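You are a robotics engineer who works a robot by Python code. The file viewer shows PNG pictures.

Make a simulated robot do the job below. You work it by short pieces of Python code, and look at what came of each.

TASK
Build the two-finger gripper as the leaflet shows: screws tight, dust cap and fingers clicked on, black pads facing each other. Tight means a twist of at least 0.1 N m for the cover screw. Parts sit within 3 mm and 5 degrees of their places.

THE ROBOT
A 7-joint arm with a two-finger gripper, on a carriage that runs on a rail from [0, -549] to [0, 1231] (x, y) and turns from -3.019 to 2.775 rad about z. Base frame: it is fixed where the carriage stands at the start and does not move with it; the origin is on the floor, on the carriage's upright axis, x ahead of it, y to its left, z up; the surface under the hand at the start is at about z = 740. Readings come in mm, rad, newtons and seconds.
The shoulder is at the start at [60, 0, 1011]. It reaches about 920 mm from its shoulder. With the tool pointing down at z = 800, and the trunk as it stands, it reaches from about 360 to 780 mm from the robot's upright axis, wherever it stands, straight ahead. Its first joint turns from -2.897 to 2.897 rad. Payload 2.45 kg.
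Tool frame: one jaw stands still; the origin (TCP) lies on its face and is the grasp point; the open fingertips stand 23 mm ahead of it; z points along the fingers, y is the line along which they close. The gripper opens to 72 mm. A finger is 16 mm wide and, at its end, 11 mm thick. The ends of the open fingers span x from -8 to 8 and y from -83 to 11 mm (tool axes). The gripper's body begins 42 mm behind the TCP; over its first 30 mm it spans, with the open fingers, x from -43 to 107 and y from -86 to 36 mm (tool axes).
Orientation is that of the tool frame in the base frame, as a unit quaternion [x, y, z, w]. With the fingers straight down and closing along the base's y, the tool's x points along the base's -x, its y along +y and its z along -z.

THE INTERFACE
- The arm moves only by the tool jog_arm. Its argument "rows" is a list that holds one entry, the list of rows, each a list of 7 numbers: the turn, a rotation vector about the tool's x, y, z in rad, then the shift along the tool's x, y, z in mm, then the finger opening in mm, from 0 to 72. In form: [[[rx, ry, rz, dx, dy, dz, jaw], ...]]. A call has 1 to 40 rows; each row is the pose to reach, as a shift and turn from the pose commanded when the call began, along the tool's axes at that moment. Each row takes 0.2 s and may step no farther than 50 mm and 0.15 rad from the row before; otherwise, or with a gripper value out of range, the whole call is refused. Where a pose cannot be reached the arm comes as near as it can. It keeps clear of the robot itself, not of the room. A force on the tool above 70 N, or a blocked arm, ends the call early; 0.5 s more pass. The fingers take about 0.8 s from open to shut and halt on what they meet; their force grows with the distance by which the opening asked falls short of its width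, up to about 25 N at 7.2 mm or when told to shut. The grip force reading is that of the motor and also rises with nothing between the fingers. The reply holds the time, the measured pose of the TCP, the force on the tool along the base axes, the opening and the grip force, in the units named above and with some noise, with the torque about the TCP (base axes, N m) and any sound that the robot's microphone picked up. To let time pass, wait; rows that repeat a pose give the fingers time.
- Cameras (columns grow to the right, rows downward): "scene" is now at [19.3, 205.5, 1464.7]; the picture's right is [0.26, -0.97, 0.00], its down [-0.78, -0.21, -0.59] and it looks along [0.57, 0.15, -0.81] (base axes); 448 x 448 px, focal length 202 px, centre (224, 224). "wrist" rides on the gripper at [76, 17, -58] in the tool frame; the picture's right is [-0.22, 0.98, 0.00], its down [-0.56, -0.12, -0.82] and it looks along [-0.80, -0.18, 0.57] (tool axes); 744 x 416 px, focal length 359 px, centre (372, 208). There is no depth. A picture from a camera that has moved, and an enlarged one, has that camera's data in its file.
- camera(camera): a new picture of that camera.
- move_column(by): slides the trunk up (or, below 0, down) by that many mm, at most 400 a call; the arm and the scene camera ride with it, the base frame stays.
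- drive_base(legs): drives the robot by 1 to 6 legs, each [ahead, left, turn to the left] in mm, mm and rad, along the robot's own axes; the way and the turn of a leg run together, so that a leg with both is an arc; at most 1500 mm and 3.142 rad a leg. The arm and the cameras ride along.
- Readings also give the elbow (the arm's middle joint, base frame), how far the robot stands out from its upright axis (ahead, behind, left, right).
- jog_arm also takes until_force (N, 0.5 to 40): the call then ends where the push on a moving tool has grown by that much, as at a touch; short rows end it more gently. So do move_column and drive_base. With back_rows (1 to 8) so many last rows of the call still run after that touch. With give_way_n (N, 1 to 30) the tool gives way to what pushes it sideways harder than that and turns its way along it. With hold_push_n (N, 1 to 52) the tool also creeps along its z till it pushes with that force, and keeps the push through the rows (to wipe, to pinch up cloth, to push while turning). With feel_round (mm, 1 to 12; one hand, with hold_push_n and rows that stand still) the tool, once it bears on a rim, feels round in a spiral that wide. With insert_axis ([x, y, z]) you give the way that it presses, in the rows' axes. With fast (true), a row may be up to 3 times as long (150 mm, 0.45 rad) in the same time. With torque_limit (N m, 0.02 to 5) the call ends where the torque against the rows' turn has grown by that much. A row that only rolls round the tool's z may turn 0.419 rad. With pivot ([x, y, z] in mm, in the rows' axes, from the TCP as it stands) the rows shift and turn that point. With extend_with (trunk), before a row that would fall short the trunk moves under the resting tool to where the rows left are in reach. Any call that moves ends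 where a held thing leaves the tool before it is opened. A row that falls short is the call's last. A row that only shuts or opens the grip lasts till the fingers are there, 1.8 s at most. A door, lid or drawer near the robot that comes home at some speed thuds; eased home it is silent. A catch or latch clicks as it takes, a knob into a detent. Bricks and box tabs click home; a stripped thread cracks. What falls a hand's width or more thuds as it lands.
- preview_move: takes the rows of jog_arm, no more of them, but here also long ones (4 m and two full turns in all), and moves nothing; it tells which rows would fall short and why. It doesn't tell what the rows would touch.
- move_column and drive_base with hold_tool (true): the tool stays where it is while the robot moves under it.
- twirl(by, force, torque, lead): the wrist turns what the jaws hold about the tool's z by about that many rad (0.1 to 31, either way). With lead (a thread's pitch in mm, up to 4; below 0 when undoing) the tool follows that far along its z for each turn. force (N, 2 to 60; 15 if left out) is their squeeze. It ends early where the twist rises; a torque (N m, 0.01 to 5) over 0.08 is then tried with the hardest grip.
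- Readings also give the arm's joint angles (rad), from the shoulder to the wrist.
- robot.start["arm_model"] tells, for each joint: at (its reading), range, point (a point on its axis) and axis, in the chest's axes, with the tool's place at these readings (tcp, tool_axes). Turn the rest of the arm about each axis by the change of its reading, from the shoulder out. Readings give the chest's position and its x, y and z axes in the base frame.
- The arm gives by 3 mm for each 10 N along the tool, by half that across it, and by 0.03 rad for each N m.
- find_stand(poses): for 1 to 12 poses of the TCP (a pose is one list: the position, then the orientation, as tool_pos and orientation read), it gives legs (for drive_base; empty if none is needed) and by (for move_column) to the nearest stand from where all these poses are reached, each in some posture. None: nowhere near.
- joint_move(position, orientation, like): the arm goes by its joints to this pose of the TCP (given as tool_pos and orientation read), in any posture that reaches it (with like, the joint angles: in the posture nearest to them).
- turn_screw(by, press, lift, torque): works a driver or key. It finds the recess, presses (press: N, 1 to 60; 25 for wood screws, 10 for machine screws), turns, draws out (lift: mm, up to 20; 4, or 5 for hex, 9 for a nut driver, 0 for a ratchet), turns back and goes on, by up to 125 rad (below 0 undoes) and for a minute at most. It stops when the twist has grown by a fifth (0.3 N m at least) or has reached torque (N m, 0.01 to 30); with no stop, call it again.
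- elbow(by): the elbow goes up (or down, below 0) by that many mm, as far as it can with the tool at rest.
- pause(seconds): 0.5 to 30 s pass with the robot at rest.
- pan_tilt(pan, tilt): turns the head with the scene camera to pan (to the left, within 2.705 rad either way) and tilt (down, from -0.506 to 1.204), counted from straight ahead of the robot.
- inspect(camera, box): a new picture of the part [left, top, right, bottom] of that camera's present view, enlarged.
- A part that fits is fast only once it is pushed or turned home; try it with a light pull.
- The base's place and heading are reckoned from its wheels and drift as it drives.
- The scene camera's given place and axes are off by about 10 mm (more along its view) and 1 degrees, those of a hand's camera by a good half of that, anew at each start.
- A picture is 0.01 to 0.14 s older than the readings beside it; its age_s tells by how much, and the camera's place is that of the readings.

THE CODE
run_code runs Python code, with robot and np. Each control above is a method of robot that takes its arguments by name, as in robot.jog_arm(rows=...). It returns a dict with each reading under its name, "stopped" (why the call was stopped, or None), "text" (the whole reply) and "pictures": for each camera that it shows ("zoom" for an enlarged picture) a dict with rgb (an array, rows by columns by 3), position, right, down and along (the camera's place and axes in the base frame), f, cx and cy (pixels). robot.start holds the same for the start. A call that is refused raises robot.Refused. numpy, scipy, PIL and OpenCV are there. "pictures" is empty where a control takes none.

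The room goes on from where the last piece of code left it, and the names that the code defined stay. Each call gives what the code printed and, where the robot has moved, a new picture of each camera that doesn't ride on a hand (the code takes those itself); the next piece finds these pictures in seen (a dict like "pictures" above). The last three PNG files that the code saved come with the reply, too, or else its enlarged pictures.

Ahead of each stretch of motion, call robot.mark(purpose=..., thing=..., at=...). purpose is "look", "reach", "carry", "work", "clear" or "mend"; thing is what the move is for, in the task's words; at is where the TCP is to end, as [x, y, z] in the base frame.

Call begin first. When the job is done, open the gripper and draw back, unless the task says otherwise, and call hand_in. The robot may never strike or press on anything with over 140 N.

Request:
begin()

```text
The code runs in /workdir/runs/start0.
t: 0.0
tool_pos: [483.5, -35.5, 1081.3]
orientation: [0.0, 1.0, 0.001, 0.001]
force: [-0.4, 0.8, 0.0]
moment: [0.02, 0.02, 0.01]
finger_gap: 72.1
grasp_force: 0.0
joint angles: [0.213, 0.23, 0.152, 1.888, -0.37, 1.204, -0.375]
elbow: [189.8, -21.1, 1398.7]
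trunk travel left (down, up): [-494.0, 96.0]
robot x, y, heading: [0.5, 0.5, -0.002]
stands out: [542.0, 228.0, 1441.0, 759.0]
chest position: [0.2, -0.9, 1010.5]
chest axes: [[1.0, 0.0, 0.0], [0.0, 1.0, 0.0], [0.0, 0.0, 1.0]]
head pan, tilt: [0.258, 0.942]
at 0 s; pictures: scene
```

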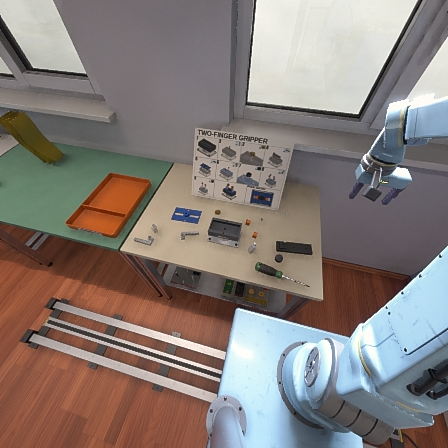

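```python
from PIL import Image
import json
print(robot.start.keys())
print(robot.start['arm_model'])
def save(p,name,scale=1):
    im=Image.fromarray(np.asarray(p['rgb']).astype('uint8'))
    if scale!=1: im=im.resize((int(im.width*scale),int(im.height*scale)),Image.LANCZOS)
    im.save(name)
r=robot.inspect(camera='scene',box=[185,120,300,215]); print(r['text']); z=r['pictures']['zoom']; print({k:(v if k!='rgb' else np.shape(v)) for k,v in z.items()})
save(z,'leaf.png')
r=robot.inspect(camera='scene',box=[125,180,325,305]); save(r['pictures']['zoom'],'parts.png')
```

```text
dict_keys(['stopped', 'text', 't', 'tool_pos', 'orientation', 'force', 'moment', 'finger_gap', 'grasp_force', 'joint angles', 'elbow', 'trunk travel left (down, up)', 'robot x, y, heading', 'stands out', 'chest position', 'chest axes', 'head pan, tilt', 'pictures', 'arm_model'])
{'at': [0.21223, 0.22986, 0.15149, 1.88862, -0.37018, 1.20445, -0.37577], 'range': [[-2.86234, 2.86234], [-1.46608, 2.05949], [-2.56563, 2.56563], [0.03491, 2.56563], [-2.86234, 2.86234], [-2.86234, 2.86234], [-3.00197, 3.00197]], 'point': [[60.0, 0.0, -168.4], [60.0, 0.0, 0.0], [87.1, -5.8, 118.6], [187.6, -21.6, 386.6], [296.0, -27.9, 365.5], [484.3, -36.1, 251.3], [484.3, -36.1, 181.3]], 'axis': [[0.0, 0.0, -1.0], [0.2106, 0.9776, 0.0], [0.2227, -0.048, 0.9737], [0.0646, 0.9973, 0.0344], [0.8544, -0.0375, -0.5183], [0.3179, 0.806, -0.4993], [0.0006, 0.0009, -1.0]], 'slides': [False, False, False, False, False, False, False], 'tcp': [484.4, -36.0, 69.7], 'tool_axes': [[-1.0, -0.0001, -0.0006], [-0.0001, 1.0, 0.0009], [0.0006, 0.0009, -1.0]]}
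3.89 times; it has an f, cx and cy of its own
{'position': array([  19.3,  205.5, 1464.7]), 'right': array([ 0.256 , -0.9667,  0.    ]), 'down': array([-0.7825, -0.2072, -0.5872]), 'along': array([ 0.5676,  0.1503, -0.8094]), 'f': 787.1, 'cx': 151.9, 'cy': 444.1, 'age_s': 0.039, 'rgb': (448, 448, 3)}
at 0 s; pictures: leaf.png, parts.png
```

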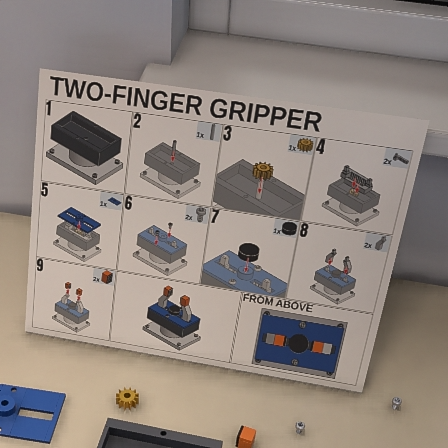

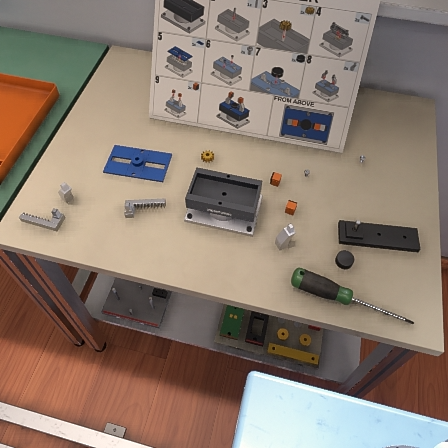

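```python
def zoom(box,name,cam='scene',scale=2):
    r=robot.inspect(camera=cam,box=list(box)); z=r['pictures']['zoom']; save(z,name,scale); return z
zoom([192,130,247,185],'a.png',2.5)
zoom([240,135,295,190],'b.png',2.5)
zoom([215,165,285,215],'c.png',2.5)
```

```text
Traceback (most recent call last):
  File "code2", line 4, in <module>
    zoom([192,130,247,185],'a.png',2.5)
    ~~~~^^^^^^^^^^^^^^^^^^^^^^^^^^^^^^^
  File "code2", line 3, in zoom
    r=robot.inspect(camera=cam,box=list(box)); z=r['pictures']['zoom']; save(z,name,scale); return z
Refused: no such camera
at 0 s; pictures: none, as the robot has not moved
```

```python
def zoom(box,name,scale=2,cam='scene'):
    r=robot.inspect(camera=cam,box=list(box)); z=r['pictures']['zoom']; save(z,name,scale); return z
zoom([192,130,247,185],'a.png',2.2)
zoom([240,135,295,190],'b.png',2.2)
z=zoom([192,170,247,215],'c.png',2.2)
```

```text
at 0 s; pictures: a.png, b.png, c.png
```

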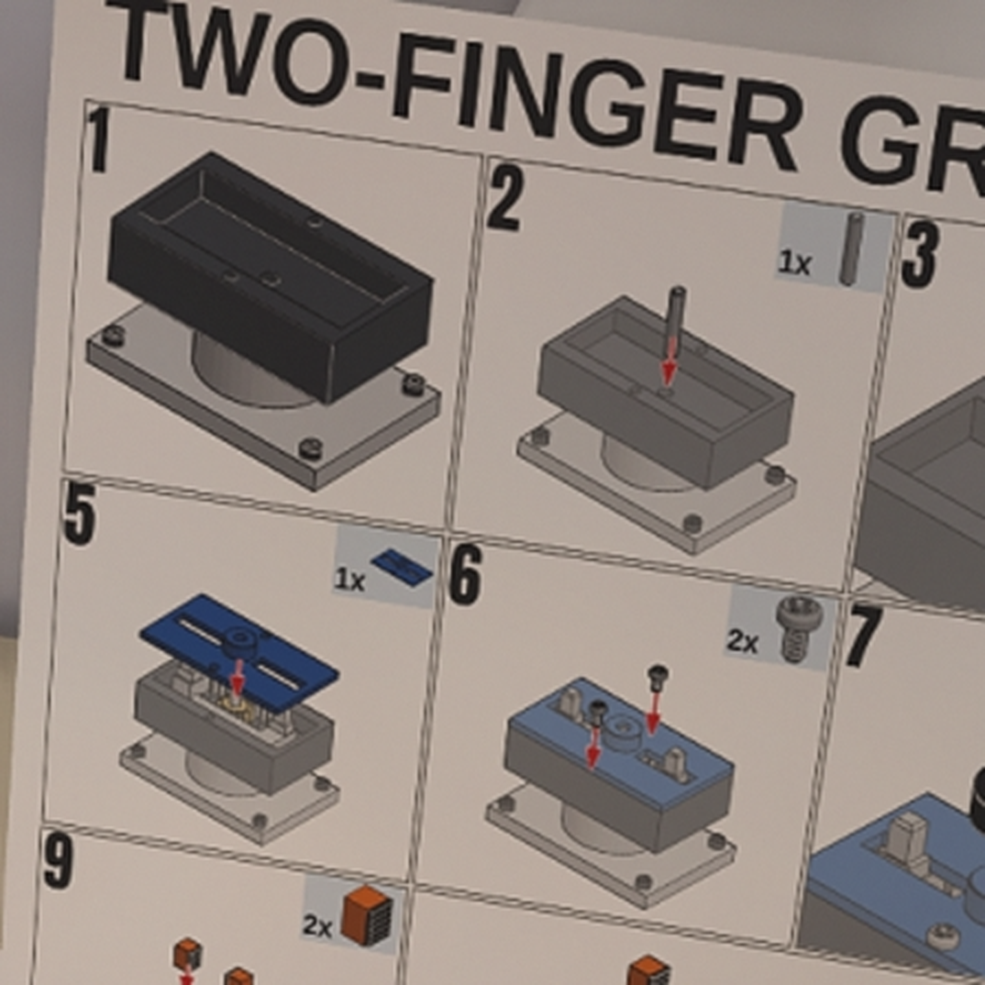

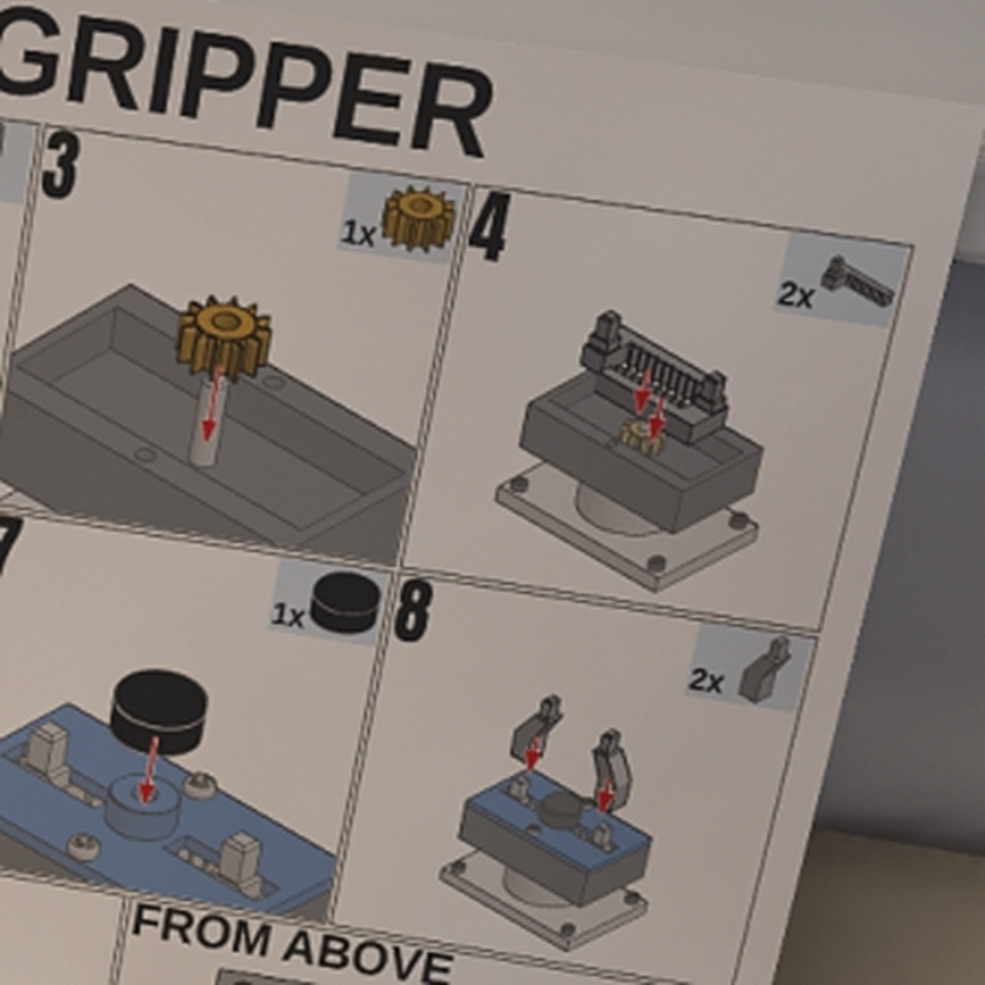

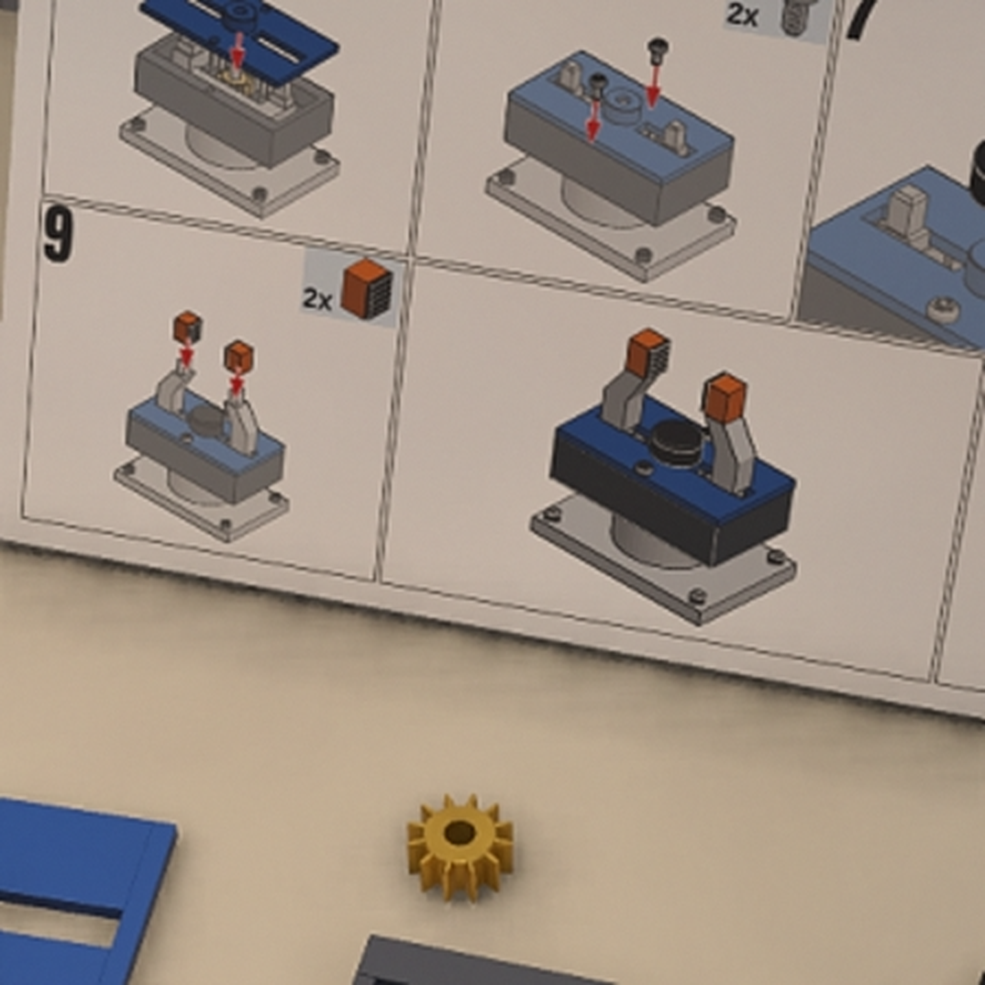

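```python
zoom([240,180,285,225],'a.png',2.2)
Z1=zoom([128,200,203,275],'b.png',2.2)
Z2=zoom([200,200,270,270],'c.png',2.2)
```

```text
at 0 s; pictures: a.png, b.png, c.png
```

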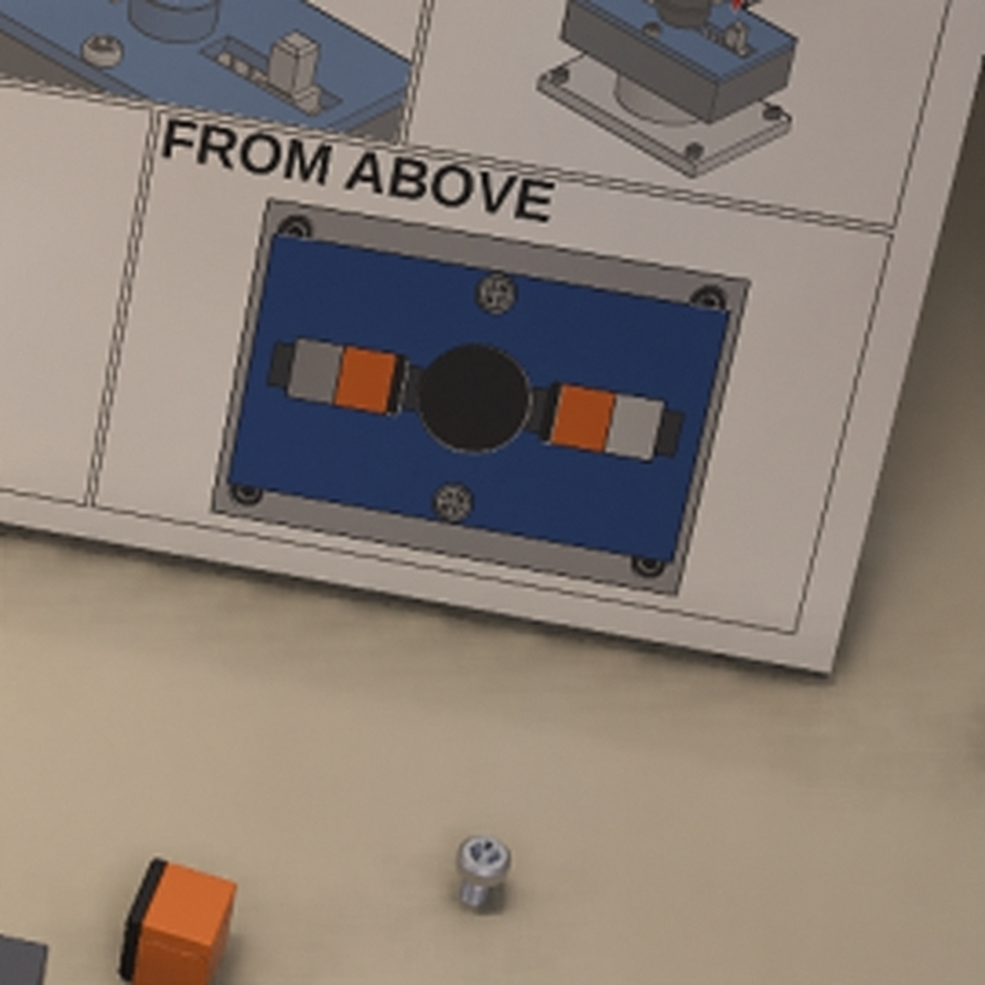

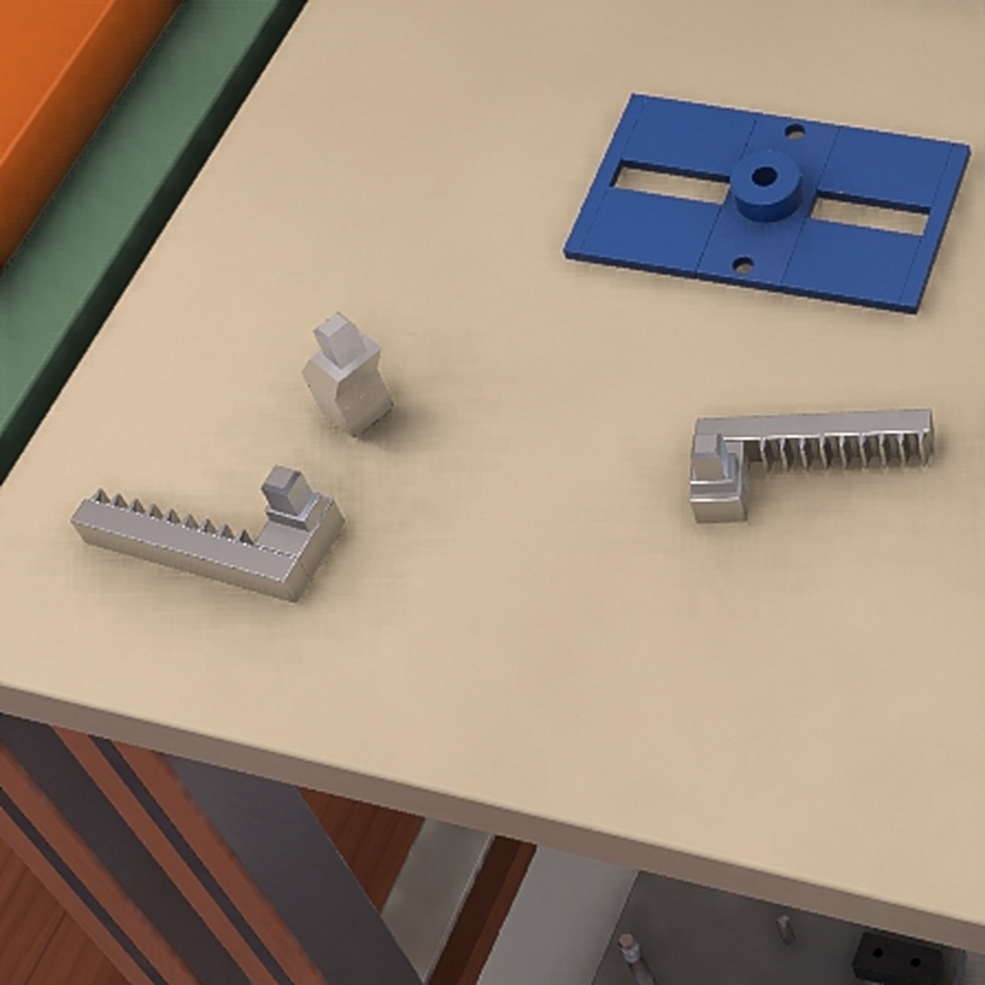

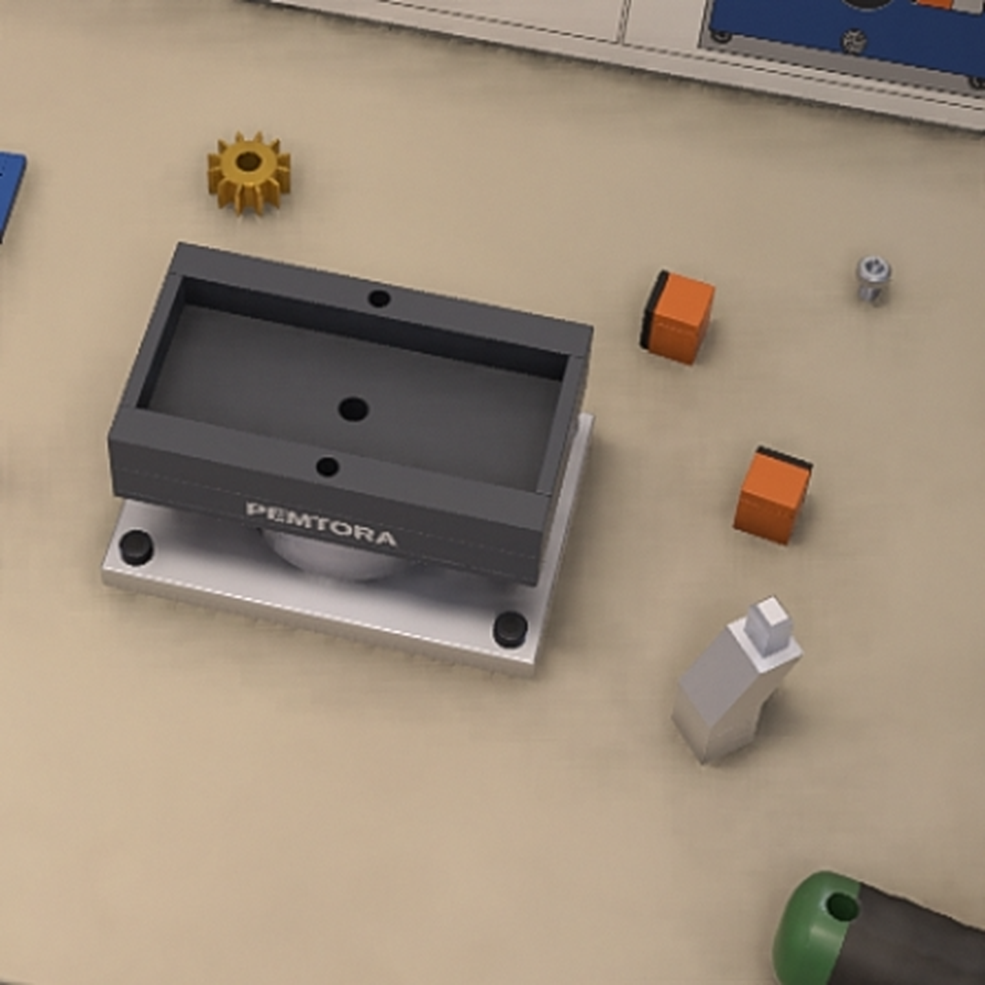

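```python
Z3=zoom([245,225,320,300],'a.png',2.2)
Z4=zoom([240,200,300,260],'b.png',2.2)
r=robot.camera(camera='wrist'); save(r['pictures']['wrist'],'c.png',1.4)
print({k:(v if k!='rgb' else np.shape(v)) for k,v in r['pictures']['wrist'].items()})
```

```text
{'position': array([ 408.3,  -20.5, 1140.4]), 'right': array([0.218 , 0.976 , 0.0013]), 'down': array([ 0.5594, -0.1261,  0.8192]), 'along': array([ 0.7997, -0.1779, -0.5735]), 'f': 359.3, 'cx': 372.0, 'cy': 208.0, 'age_s': 0.037, 'rgb': (416, 744, 3)}
at 0 s; pictures: a.png, b.png, c.png
```

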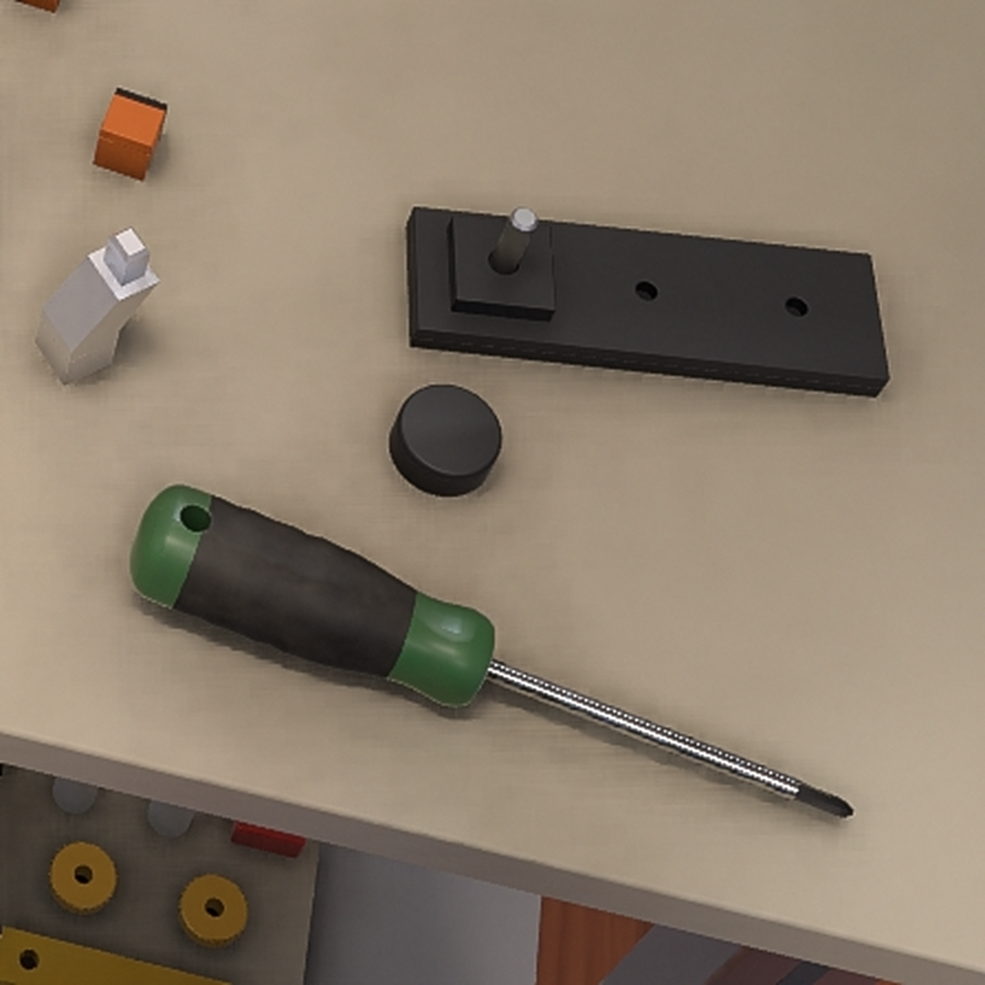

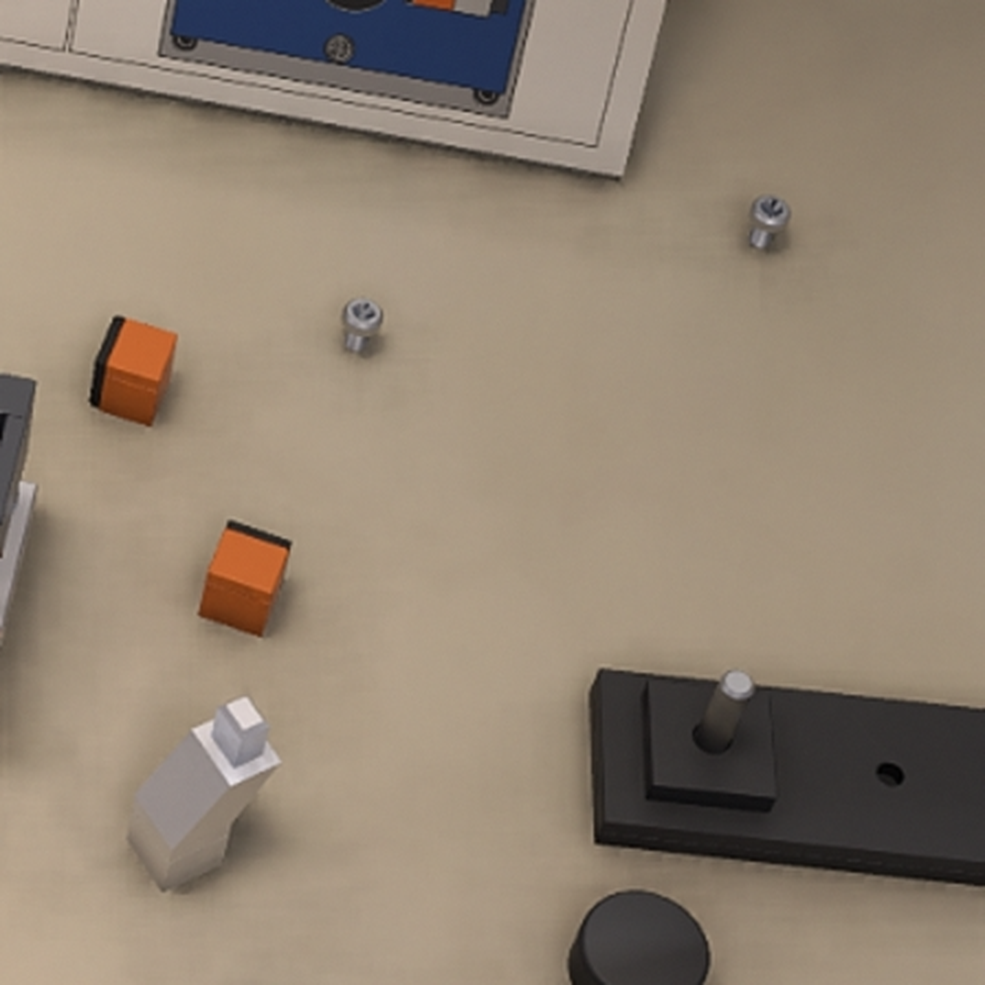

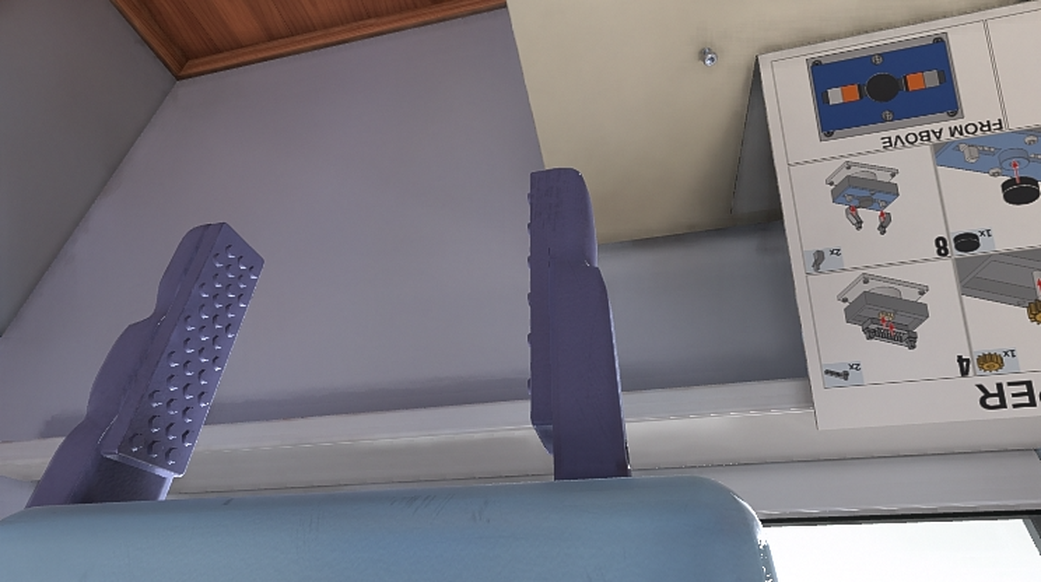

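```python
from scipy.spatial.transform import Rotation as Rot
import cv2
np.set_printoptions(precision=2,suppress=True,linewidth=150)
def ray(p,u,v):
    d=np.array(p['along'])+np.array(p['right'])*(u-p['cx'])/p['f']+np.array(p['down'])*(v-p['cy'])/p['f']
    return np.array(p['position'],float),d/np.linalg.norm(d)
def onz(p,u,v,z,s=1):
    o,d=ray(p,u/s,v/s); return o+d*(z-o[2])/d[2]
def proj(p,X,s=1):
    d=np.array(X,float)-np.array(p['position']); a=d@np.array(p['along'])
    return np.stack([p['cx']+p['f']*(d@np.array(p['right']))/a,p['cy']+p['f']*(d@np.array(p['down']))/a],-1)*s
S=2.2
for n,(p,u,v,z) in dict(cov1=(Z1,633,94,744),cov2=(Z1,970,146,744),cov3=(Z1,917,307,744),cov4=(Z1,565,252,744),covh1=(Z1,795,132,744),covh2=(Z1,743,265,744),
  rA1=(Z1,697,419,752),rA2=(Z1,932,409,752),rA3=(Z1,697,522,740),rA4=(Z1,745,520,740),rB1=(Z1,84,541,740),rB2=(Z1,296,601,740),
  f1a=(Z1,355,436,740),f1b=(Z1,394,405,740),
  gear=(Z2,249,161,752),base1=(Z2,104,583,740),base2=(Z2,532,675,740),h1=(Z2,180,242,800),h2=(Z2,593,326,800),h3=(Z2,543,530,800),h4=(Z2,108,436,800),
  tip1=(Z2,692,364,740),tip2=(Z2,787,544,740),f2=(Z2,705,763,740),s1=(Z4,355,348,740),s2=(Z4,762,245,740),pin=(Z3,505,262,760),cap=(Z3,446,430,752),
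  sd1=(Z3,135,535,757),sd2=(Z3,852,810,743),leafR=(Z4,622,178,740)).items():
    print(n,onz(p,u,v,z,S))
print(robot.start['stands out'])
```

```text
cov1 [561.68 581.2  744.  ]
cov2 [569.63 457.26 744.  ]
cov3 [498.46 452.16 744.  ]
cov4 [489.72 575.95 744.  ]
covh1 [559.9  519.02 744.  ]
covh2 [500.06 515.19 744.  ]
rA1 [432.61 503.27 752.  ]
rA2 [455.7  431.27 752.  ]
rA3 [402.65 493.41 740.  ]
rA4 [407.27 478.87 740.  ]
rB1 [346.21 678.98 740.  ]
rB2 [343.52 603.78 740.  ]
f1a [404.76 613.7  740.  ]
f1b [419.21 606.78 740.  ]
gear [580.2  383.84 752.  ]
base1 [423.06 384.1  740.  ]
base2 [425.23 254.8  740.  ]
h1 [507.36 383.08 800.  ]
h2 [508.46 258.62 800.  ]
h3 [436.75 257.66 800.  ]
h4 [435.86 382.79 800.  ]
tip1 [546.11 230.48 740.  ]
tip2 [488.29 190.77 740.  ]
f2 [410.04 201.14 740.  ]
s1 [585.66 181.28 740.  ]
s2 [650.37  76.95 740.  ]
pin [474.21  79.6  760.  ]
cap [417.18  89.96 752.  ]
sd1 [358.2  173.51 757.  ]
sd2 [335.03 -30.77 743.  ]
leafR [664.76 117.23 740.  ]
[542.0, 228.0, 1441.0, 759.0]
at 0 s; pictures: none, as the robot has not moved
```

```python
for i in range(4):
    r=robot.camera(camera='wrist'); p=r['pictures']['wrist']; print(p['position'],np.array(p['right'])*100,np.array(p['along'])*100)
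print(r.keys()); print(r['text'])
W0=p
R0=np.array([[-1,0,0],[0,1,0],[0,0,-1.]])
def Ryaw(deg): return Rot.from_euler('z',deg,degrees=True).as_matrix()@R0
def pose(p,R): return list(map(float,p))+list(map(float,Rot.from_matrix(R).as_quat()))
ps=[pose([474,83,795],Ryaw(0)),pose([472,320,830],Ryaw(0)),pose([580,398,765],Ryaw(0)),pose([415,495,790],Ryaw(18)),pose([370,615,790],Ryaw(0)),pose([530,530,770],Ryaw(0)),pose([650,80,765],Ryaw(0)),pose([472,320,900],Ryaw(90)),pose([472,320,900],Ryaw(-90)),pose([415,615,790],Ryaw(60)),pose([420,200,790],Ryaw(-45))]
print(robot.find_stand(poses=ps)['text'])
zoom([340,95,448,215],'a.png',2.2)
zw1=zoom([340,105,460,225],'b.png',1.5,'wrist'); print(zw1['rgb'].shape,zw1['f'],zw1['cx'],zw1['cy'])
zw2=zoom([60,150,250,345],'c.png',1.5,'wrist')
```

```text
[ 408.3  -20.5 1140.4] [21.8  97.6   0.13] [ 79.97 -17.79 -57.35]
[ 408.3  -20.5 1140.4] [21.8  97.6   0.13] [ 79.97 -17.79 -57.35]
[ 408.3  -20.5 1140.4] [21.8  97.6   0.13] [ 79.97 -17.79 -57.35]
[ 408.3  -20.5 1140.4] [21.8  97.6   0.13] [ 79.97 -17.79 -57.35]
dict_keys(['stopped', 'text', 'taken', 'pictures'])
taken
legs: [[0.0, 150.0, 0.0]]
by: 0.0
(416, 744, 3) 1245.5 274.9 357.1
at 0 s; pictures: scene, a.png, b.png, c.png
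```

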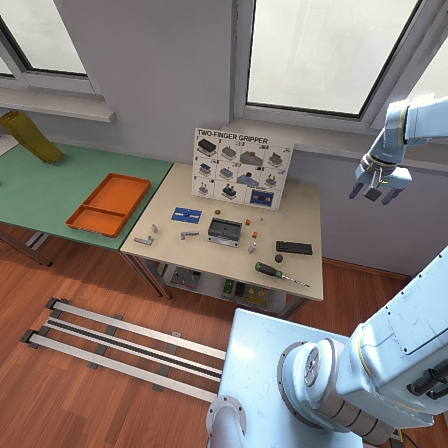

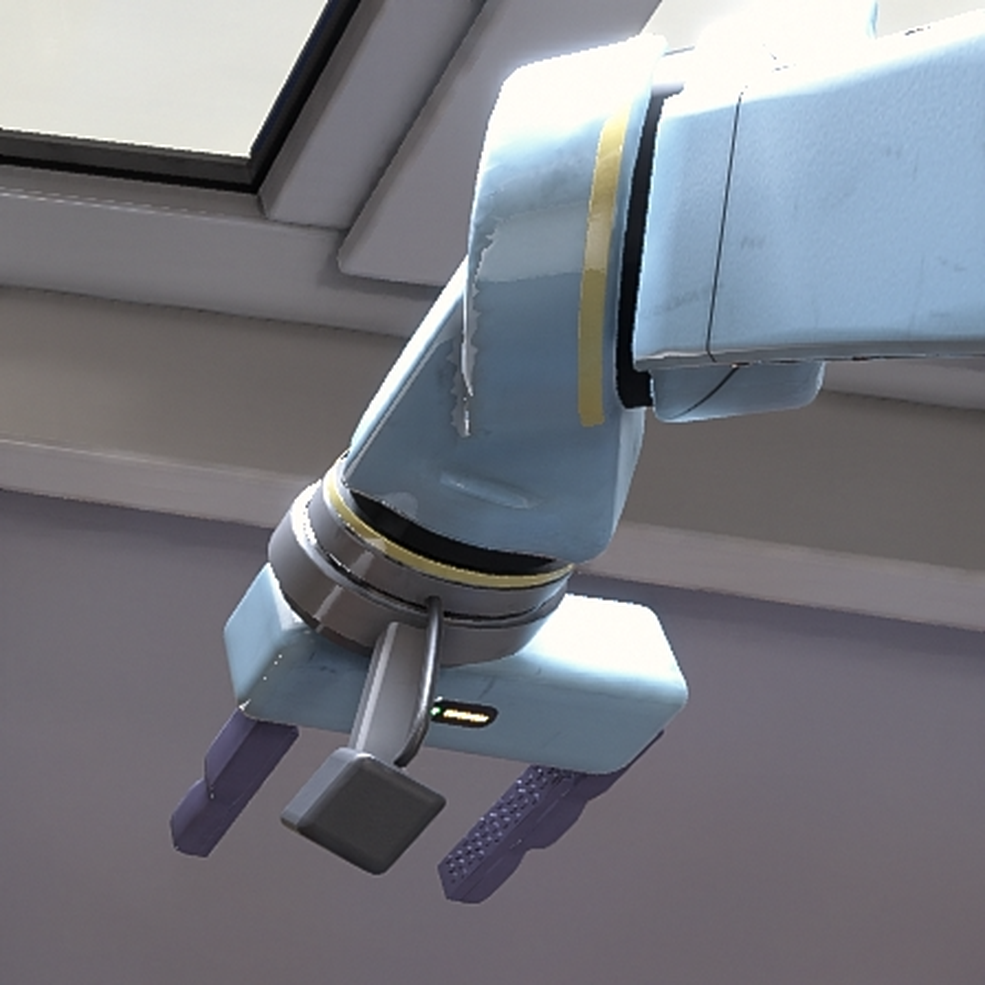

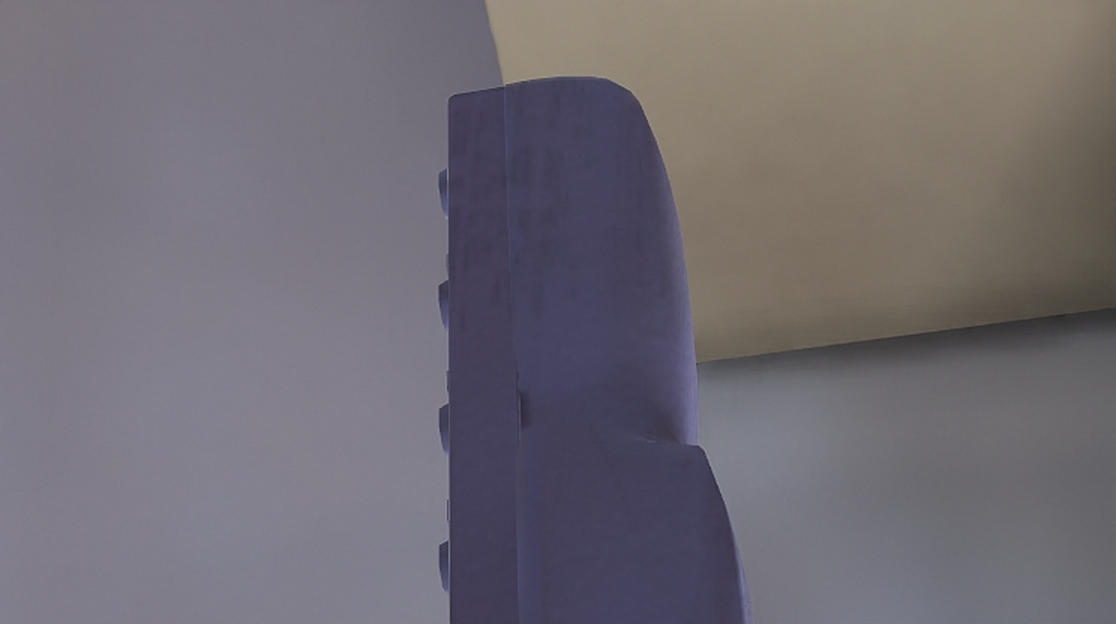

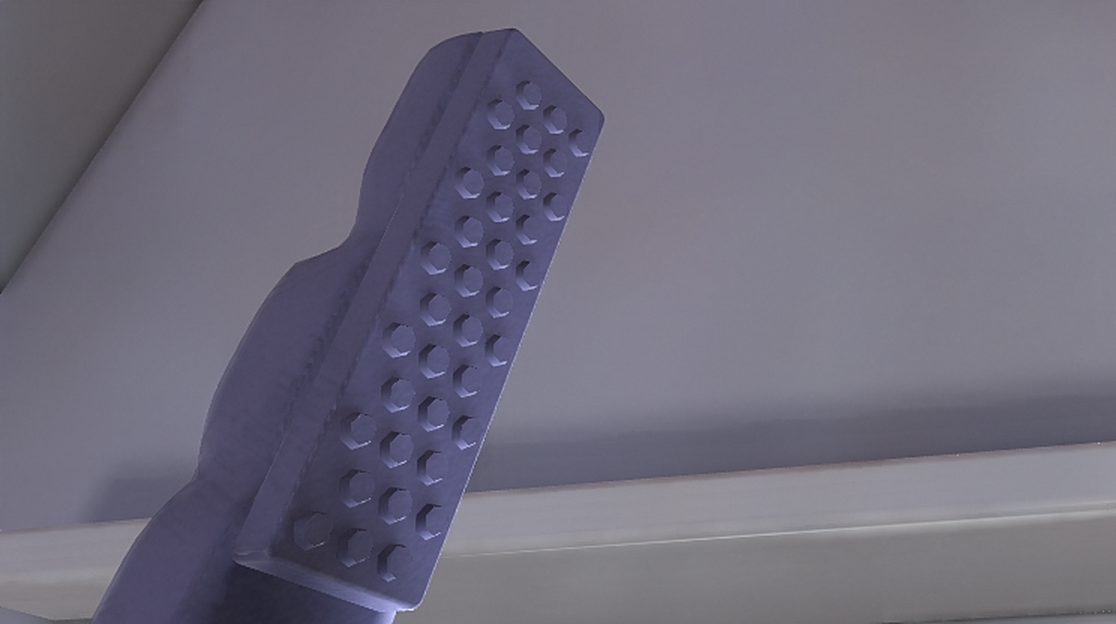

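```python
st=robot.start
P=np.array(st['tool_pos']); Rt=Rot.from_quat(st['orientation']).as_matrix()
print(st['orientation'],st['tool_pos'])
print('cam in tool',Rt.T@(W0['position']-P)); 
np.set_printoptions(precision=4)
print(Rt.T@np.array([W0['right'],W0['down'],W0['along']]).T)
np.set_printoptions(precision=2)
for X in [(8,0,23),(-8,0,23),(8,11,23),(8,0,0),(8,0,-23)]: print(X,proj(zw1,P+Rt@np.array(X),1.5))
for X in [(8,-72,23),(-8,-72,23),(8,-72,-23),(-8,-72,-23)]: print(X,proj(zw2,P+Rt@np.array(X),1.5))
zl=zoom([570,15,700,105],'a.png',1.6,'wrist')
zl2=zoom([565,190,700,285],'b.png',1.6,'wrist')
Image.open('b.png').rotate(180).save('b.png')
zw3=zoom([340,220,460,345],'c.png',1.5,'wrist')
```

```text
[0.0, 1.0, 0.001, 0.001] [483.5, -35.5, 1081.3]
cam in tool [ 75.08  15.12 -59.22]
[[-0.218  -0.561  -0.7986]
 [ 0.976  -0.1245 -0.179 ]
 [ 0.0011 -0.8183  0.5747]]
(8, 0, 23) [411.59  34.6 ]
(-8, 0, 23) [467.7  233.83]
(8, 11, 23) [609.07  -0.3 ]
(8, 0, 0) [410.96 350.61]
(8, 0, -23) [410.11 775.01]
(8, -72, 23) [496.09  -0.14]
(-8, -72, 23) [595.79  98.1 ]
(8, -72, -23) [291.45 426.22]
(-8, -72, -23) [442.24 496.72]
at 0 s; pictures: a.png, b.png, c.png
```

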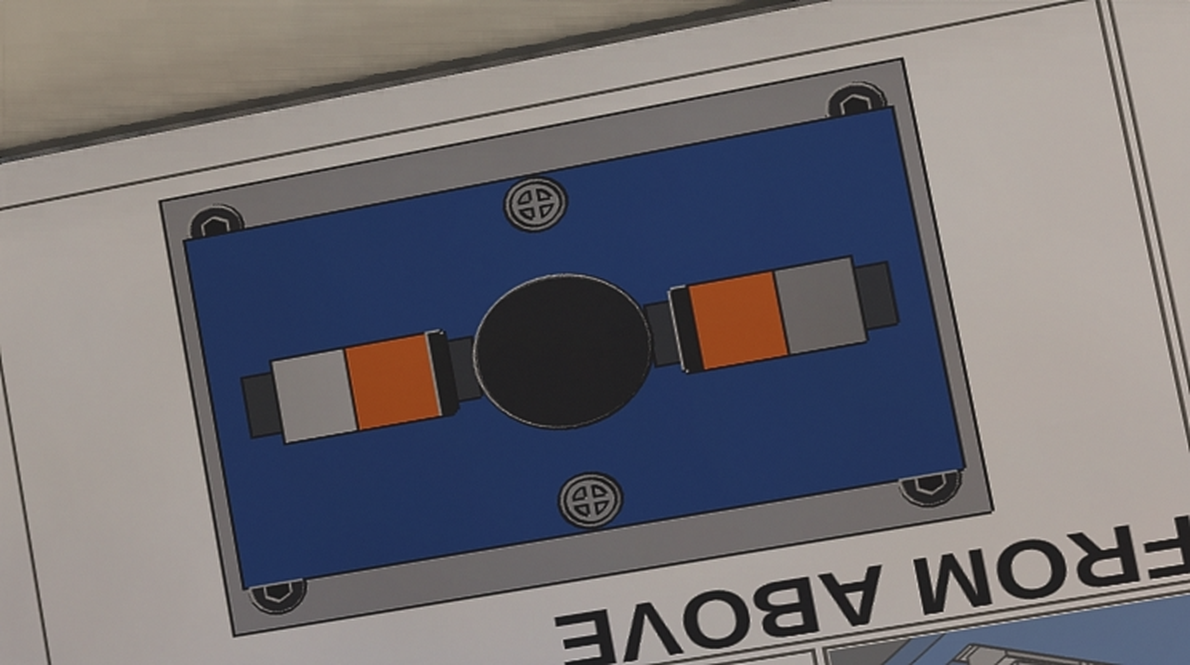

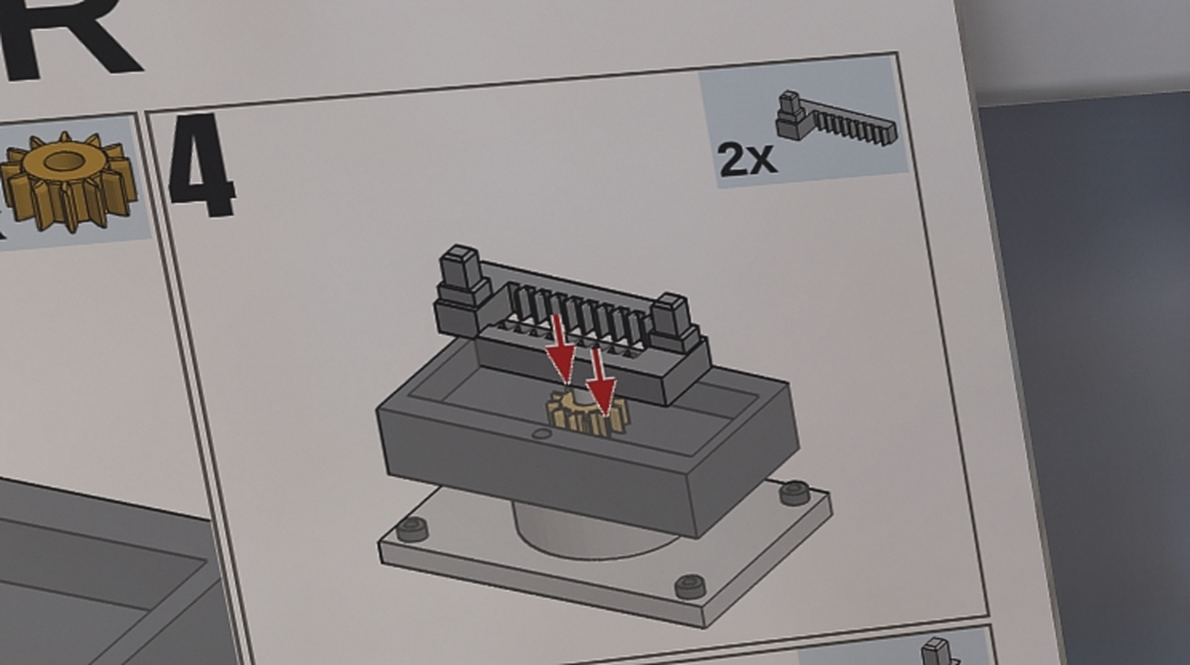

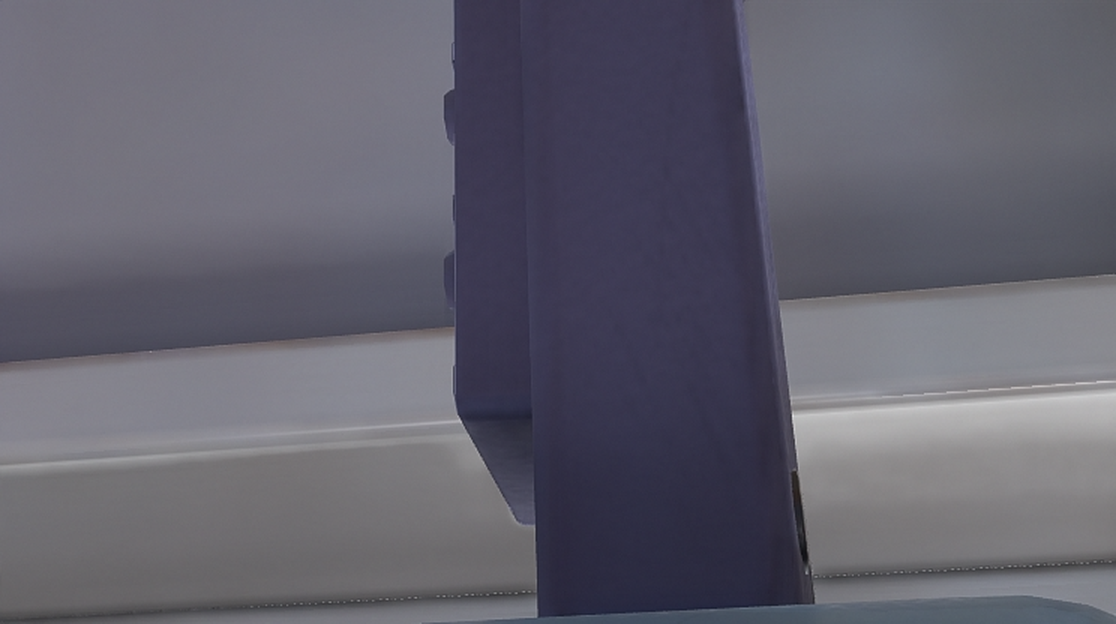

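```python
H=cv2.getPerspectiveTransform(np.float32([[184,240],[892,106],[964,467],[244,588]]),np.float32([[-62,-36],[62,-36],[62,36],[-62,36]]))
pts=dict(slotL=(242,378),slotL2=(251,438),fL=(271,361),fL2=(285,443),oL=(345,348),oL2=(358,430),oLi=(426,333),pLi=(444,333),slotR=(886,262),fR=(851,257),fR2=(867,341),oR=(773,271),oRi=(688,286),pR=(668,291),sc1=(535,204),sc2=(590,500),capL=(475,366),capR=(651,336),b1=(160,201),b2=(903,59),b3=(992,512))
for k,v in pts.items(): print(k,cv2.perspectiveTransform(np.float32([[v]]),H)[0,0])
robot.mark(purpose='reach',thing='shaft',at=[484,245,1081])
r=robot.drive_base(legs=[[0,280,0]]); print(r['text'])
LAST=r
W1=robot.camera(camera='wrist')['pictures']['wrist']; save(W1,'a.png',1.5); print(W1['position'],W1['along'])
```

```text
slotL [-56.    -5.99]
slotL2 [-56.25   6.35]
fL [-50.41  -8.35]
fL2 [-50.47   8.55]
oL [-37.16  -8.26]
oL2 [-37.43   8.52]
oLi [-22.77  -8.33]
pLi [-19.69  -7.68]
slotR [56.01 -5.94]
fR [50.49 -8.14]
fR2 [50.41  8.66]
oR [37.31 -8.16]
oRi [22.82 -8.24]
pR [19.35 -7.97]
sc1 [ -0.21 -29.95]
sc2 [-0.2  30.19]
capL [-15.43  -0.04]
capR [15.1   0.24]
b1 [-65.06 -44.86]
b2 [ 65.3  -44.75]
b3 [65.03 45.44]
t: 2.1
tool_pos: [484.4, 242.4, 1080.7]
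orientation: [0.0, 1.0, 0.0, 0.001]
force: [-0.3, -0.1, 1.1]
moment: [-0.04, 0.01, -0.01]
finger_gap: 72.1
grasp_force: 0.1
joint angles: [0.213, 0.23, 0.152, 1.888, -0.37, 1.204, -0.375]
elbow: [188.7, 257.0, 1399.3]
trunk travel left (down, up): [-494.0, 96.0]
robot x, y, heading: [-0.1, 278.4, -0.0]
stands out: [542.0, 228.0, 1162.0, 1038.0]
chest position: [-0.8, 278.2, 1010.9]
chest axes: [[1.0, 0.0001, 0.0], [-0.0001, 1.0, 0.0], [0.0, 0.0, 1.0]]
head pan, tilt: [0.258, 0.942]
[ 409.2  256.9 1139.9] [ 0.8  -0.18 -0.57]
at 2 s; pictures: scene, a.png
```

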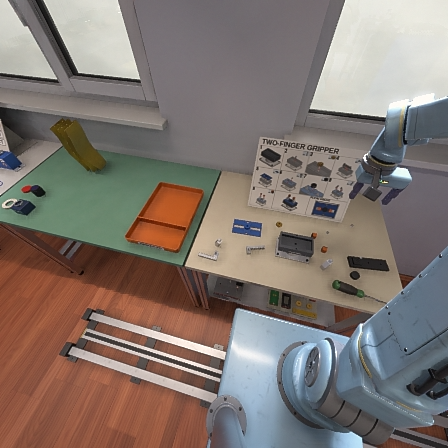

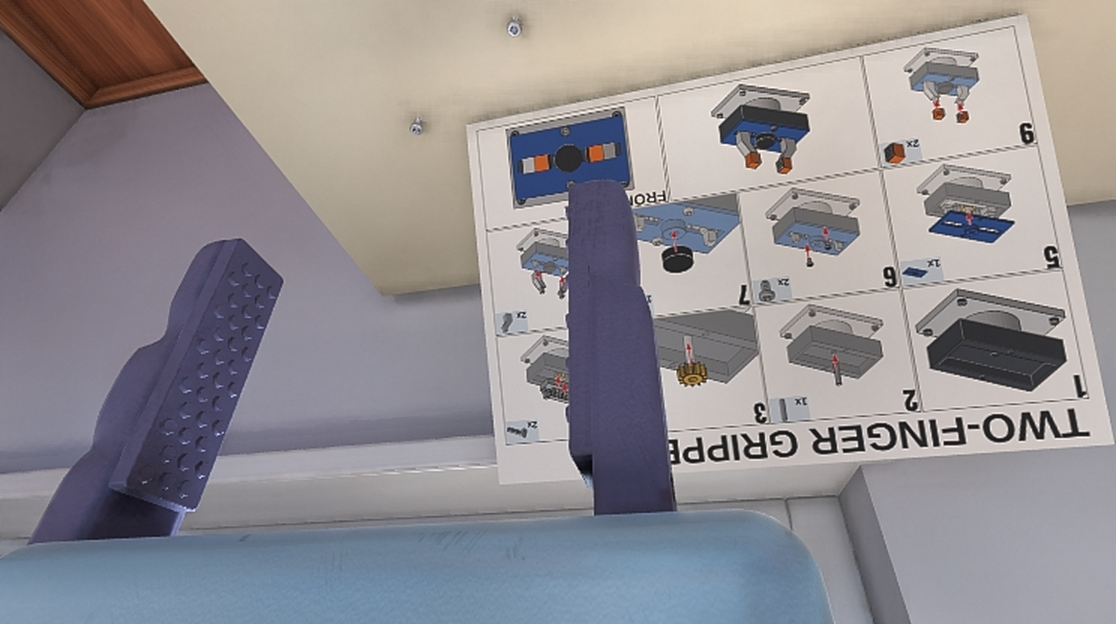

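```python
import time
t0=time.time()
Y1=zoom([192,205,272,280],'a.png',2.2)
Y2=zoom([268,210,343,285],'b.png',2.2)
Y3=zoom([320,215,395,290],'c.png',2.2)
print(time.time()-t0, Y1['position'],Z1['position'])
```

```text
1.8613665103912354 [  19.2  484.  1464.7] [  19.3  205.5 1464.7]
at 2 s; pictures: a.png, b.png, c.png
```

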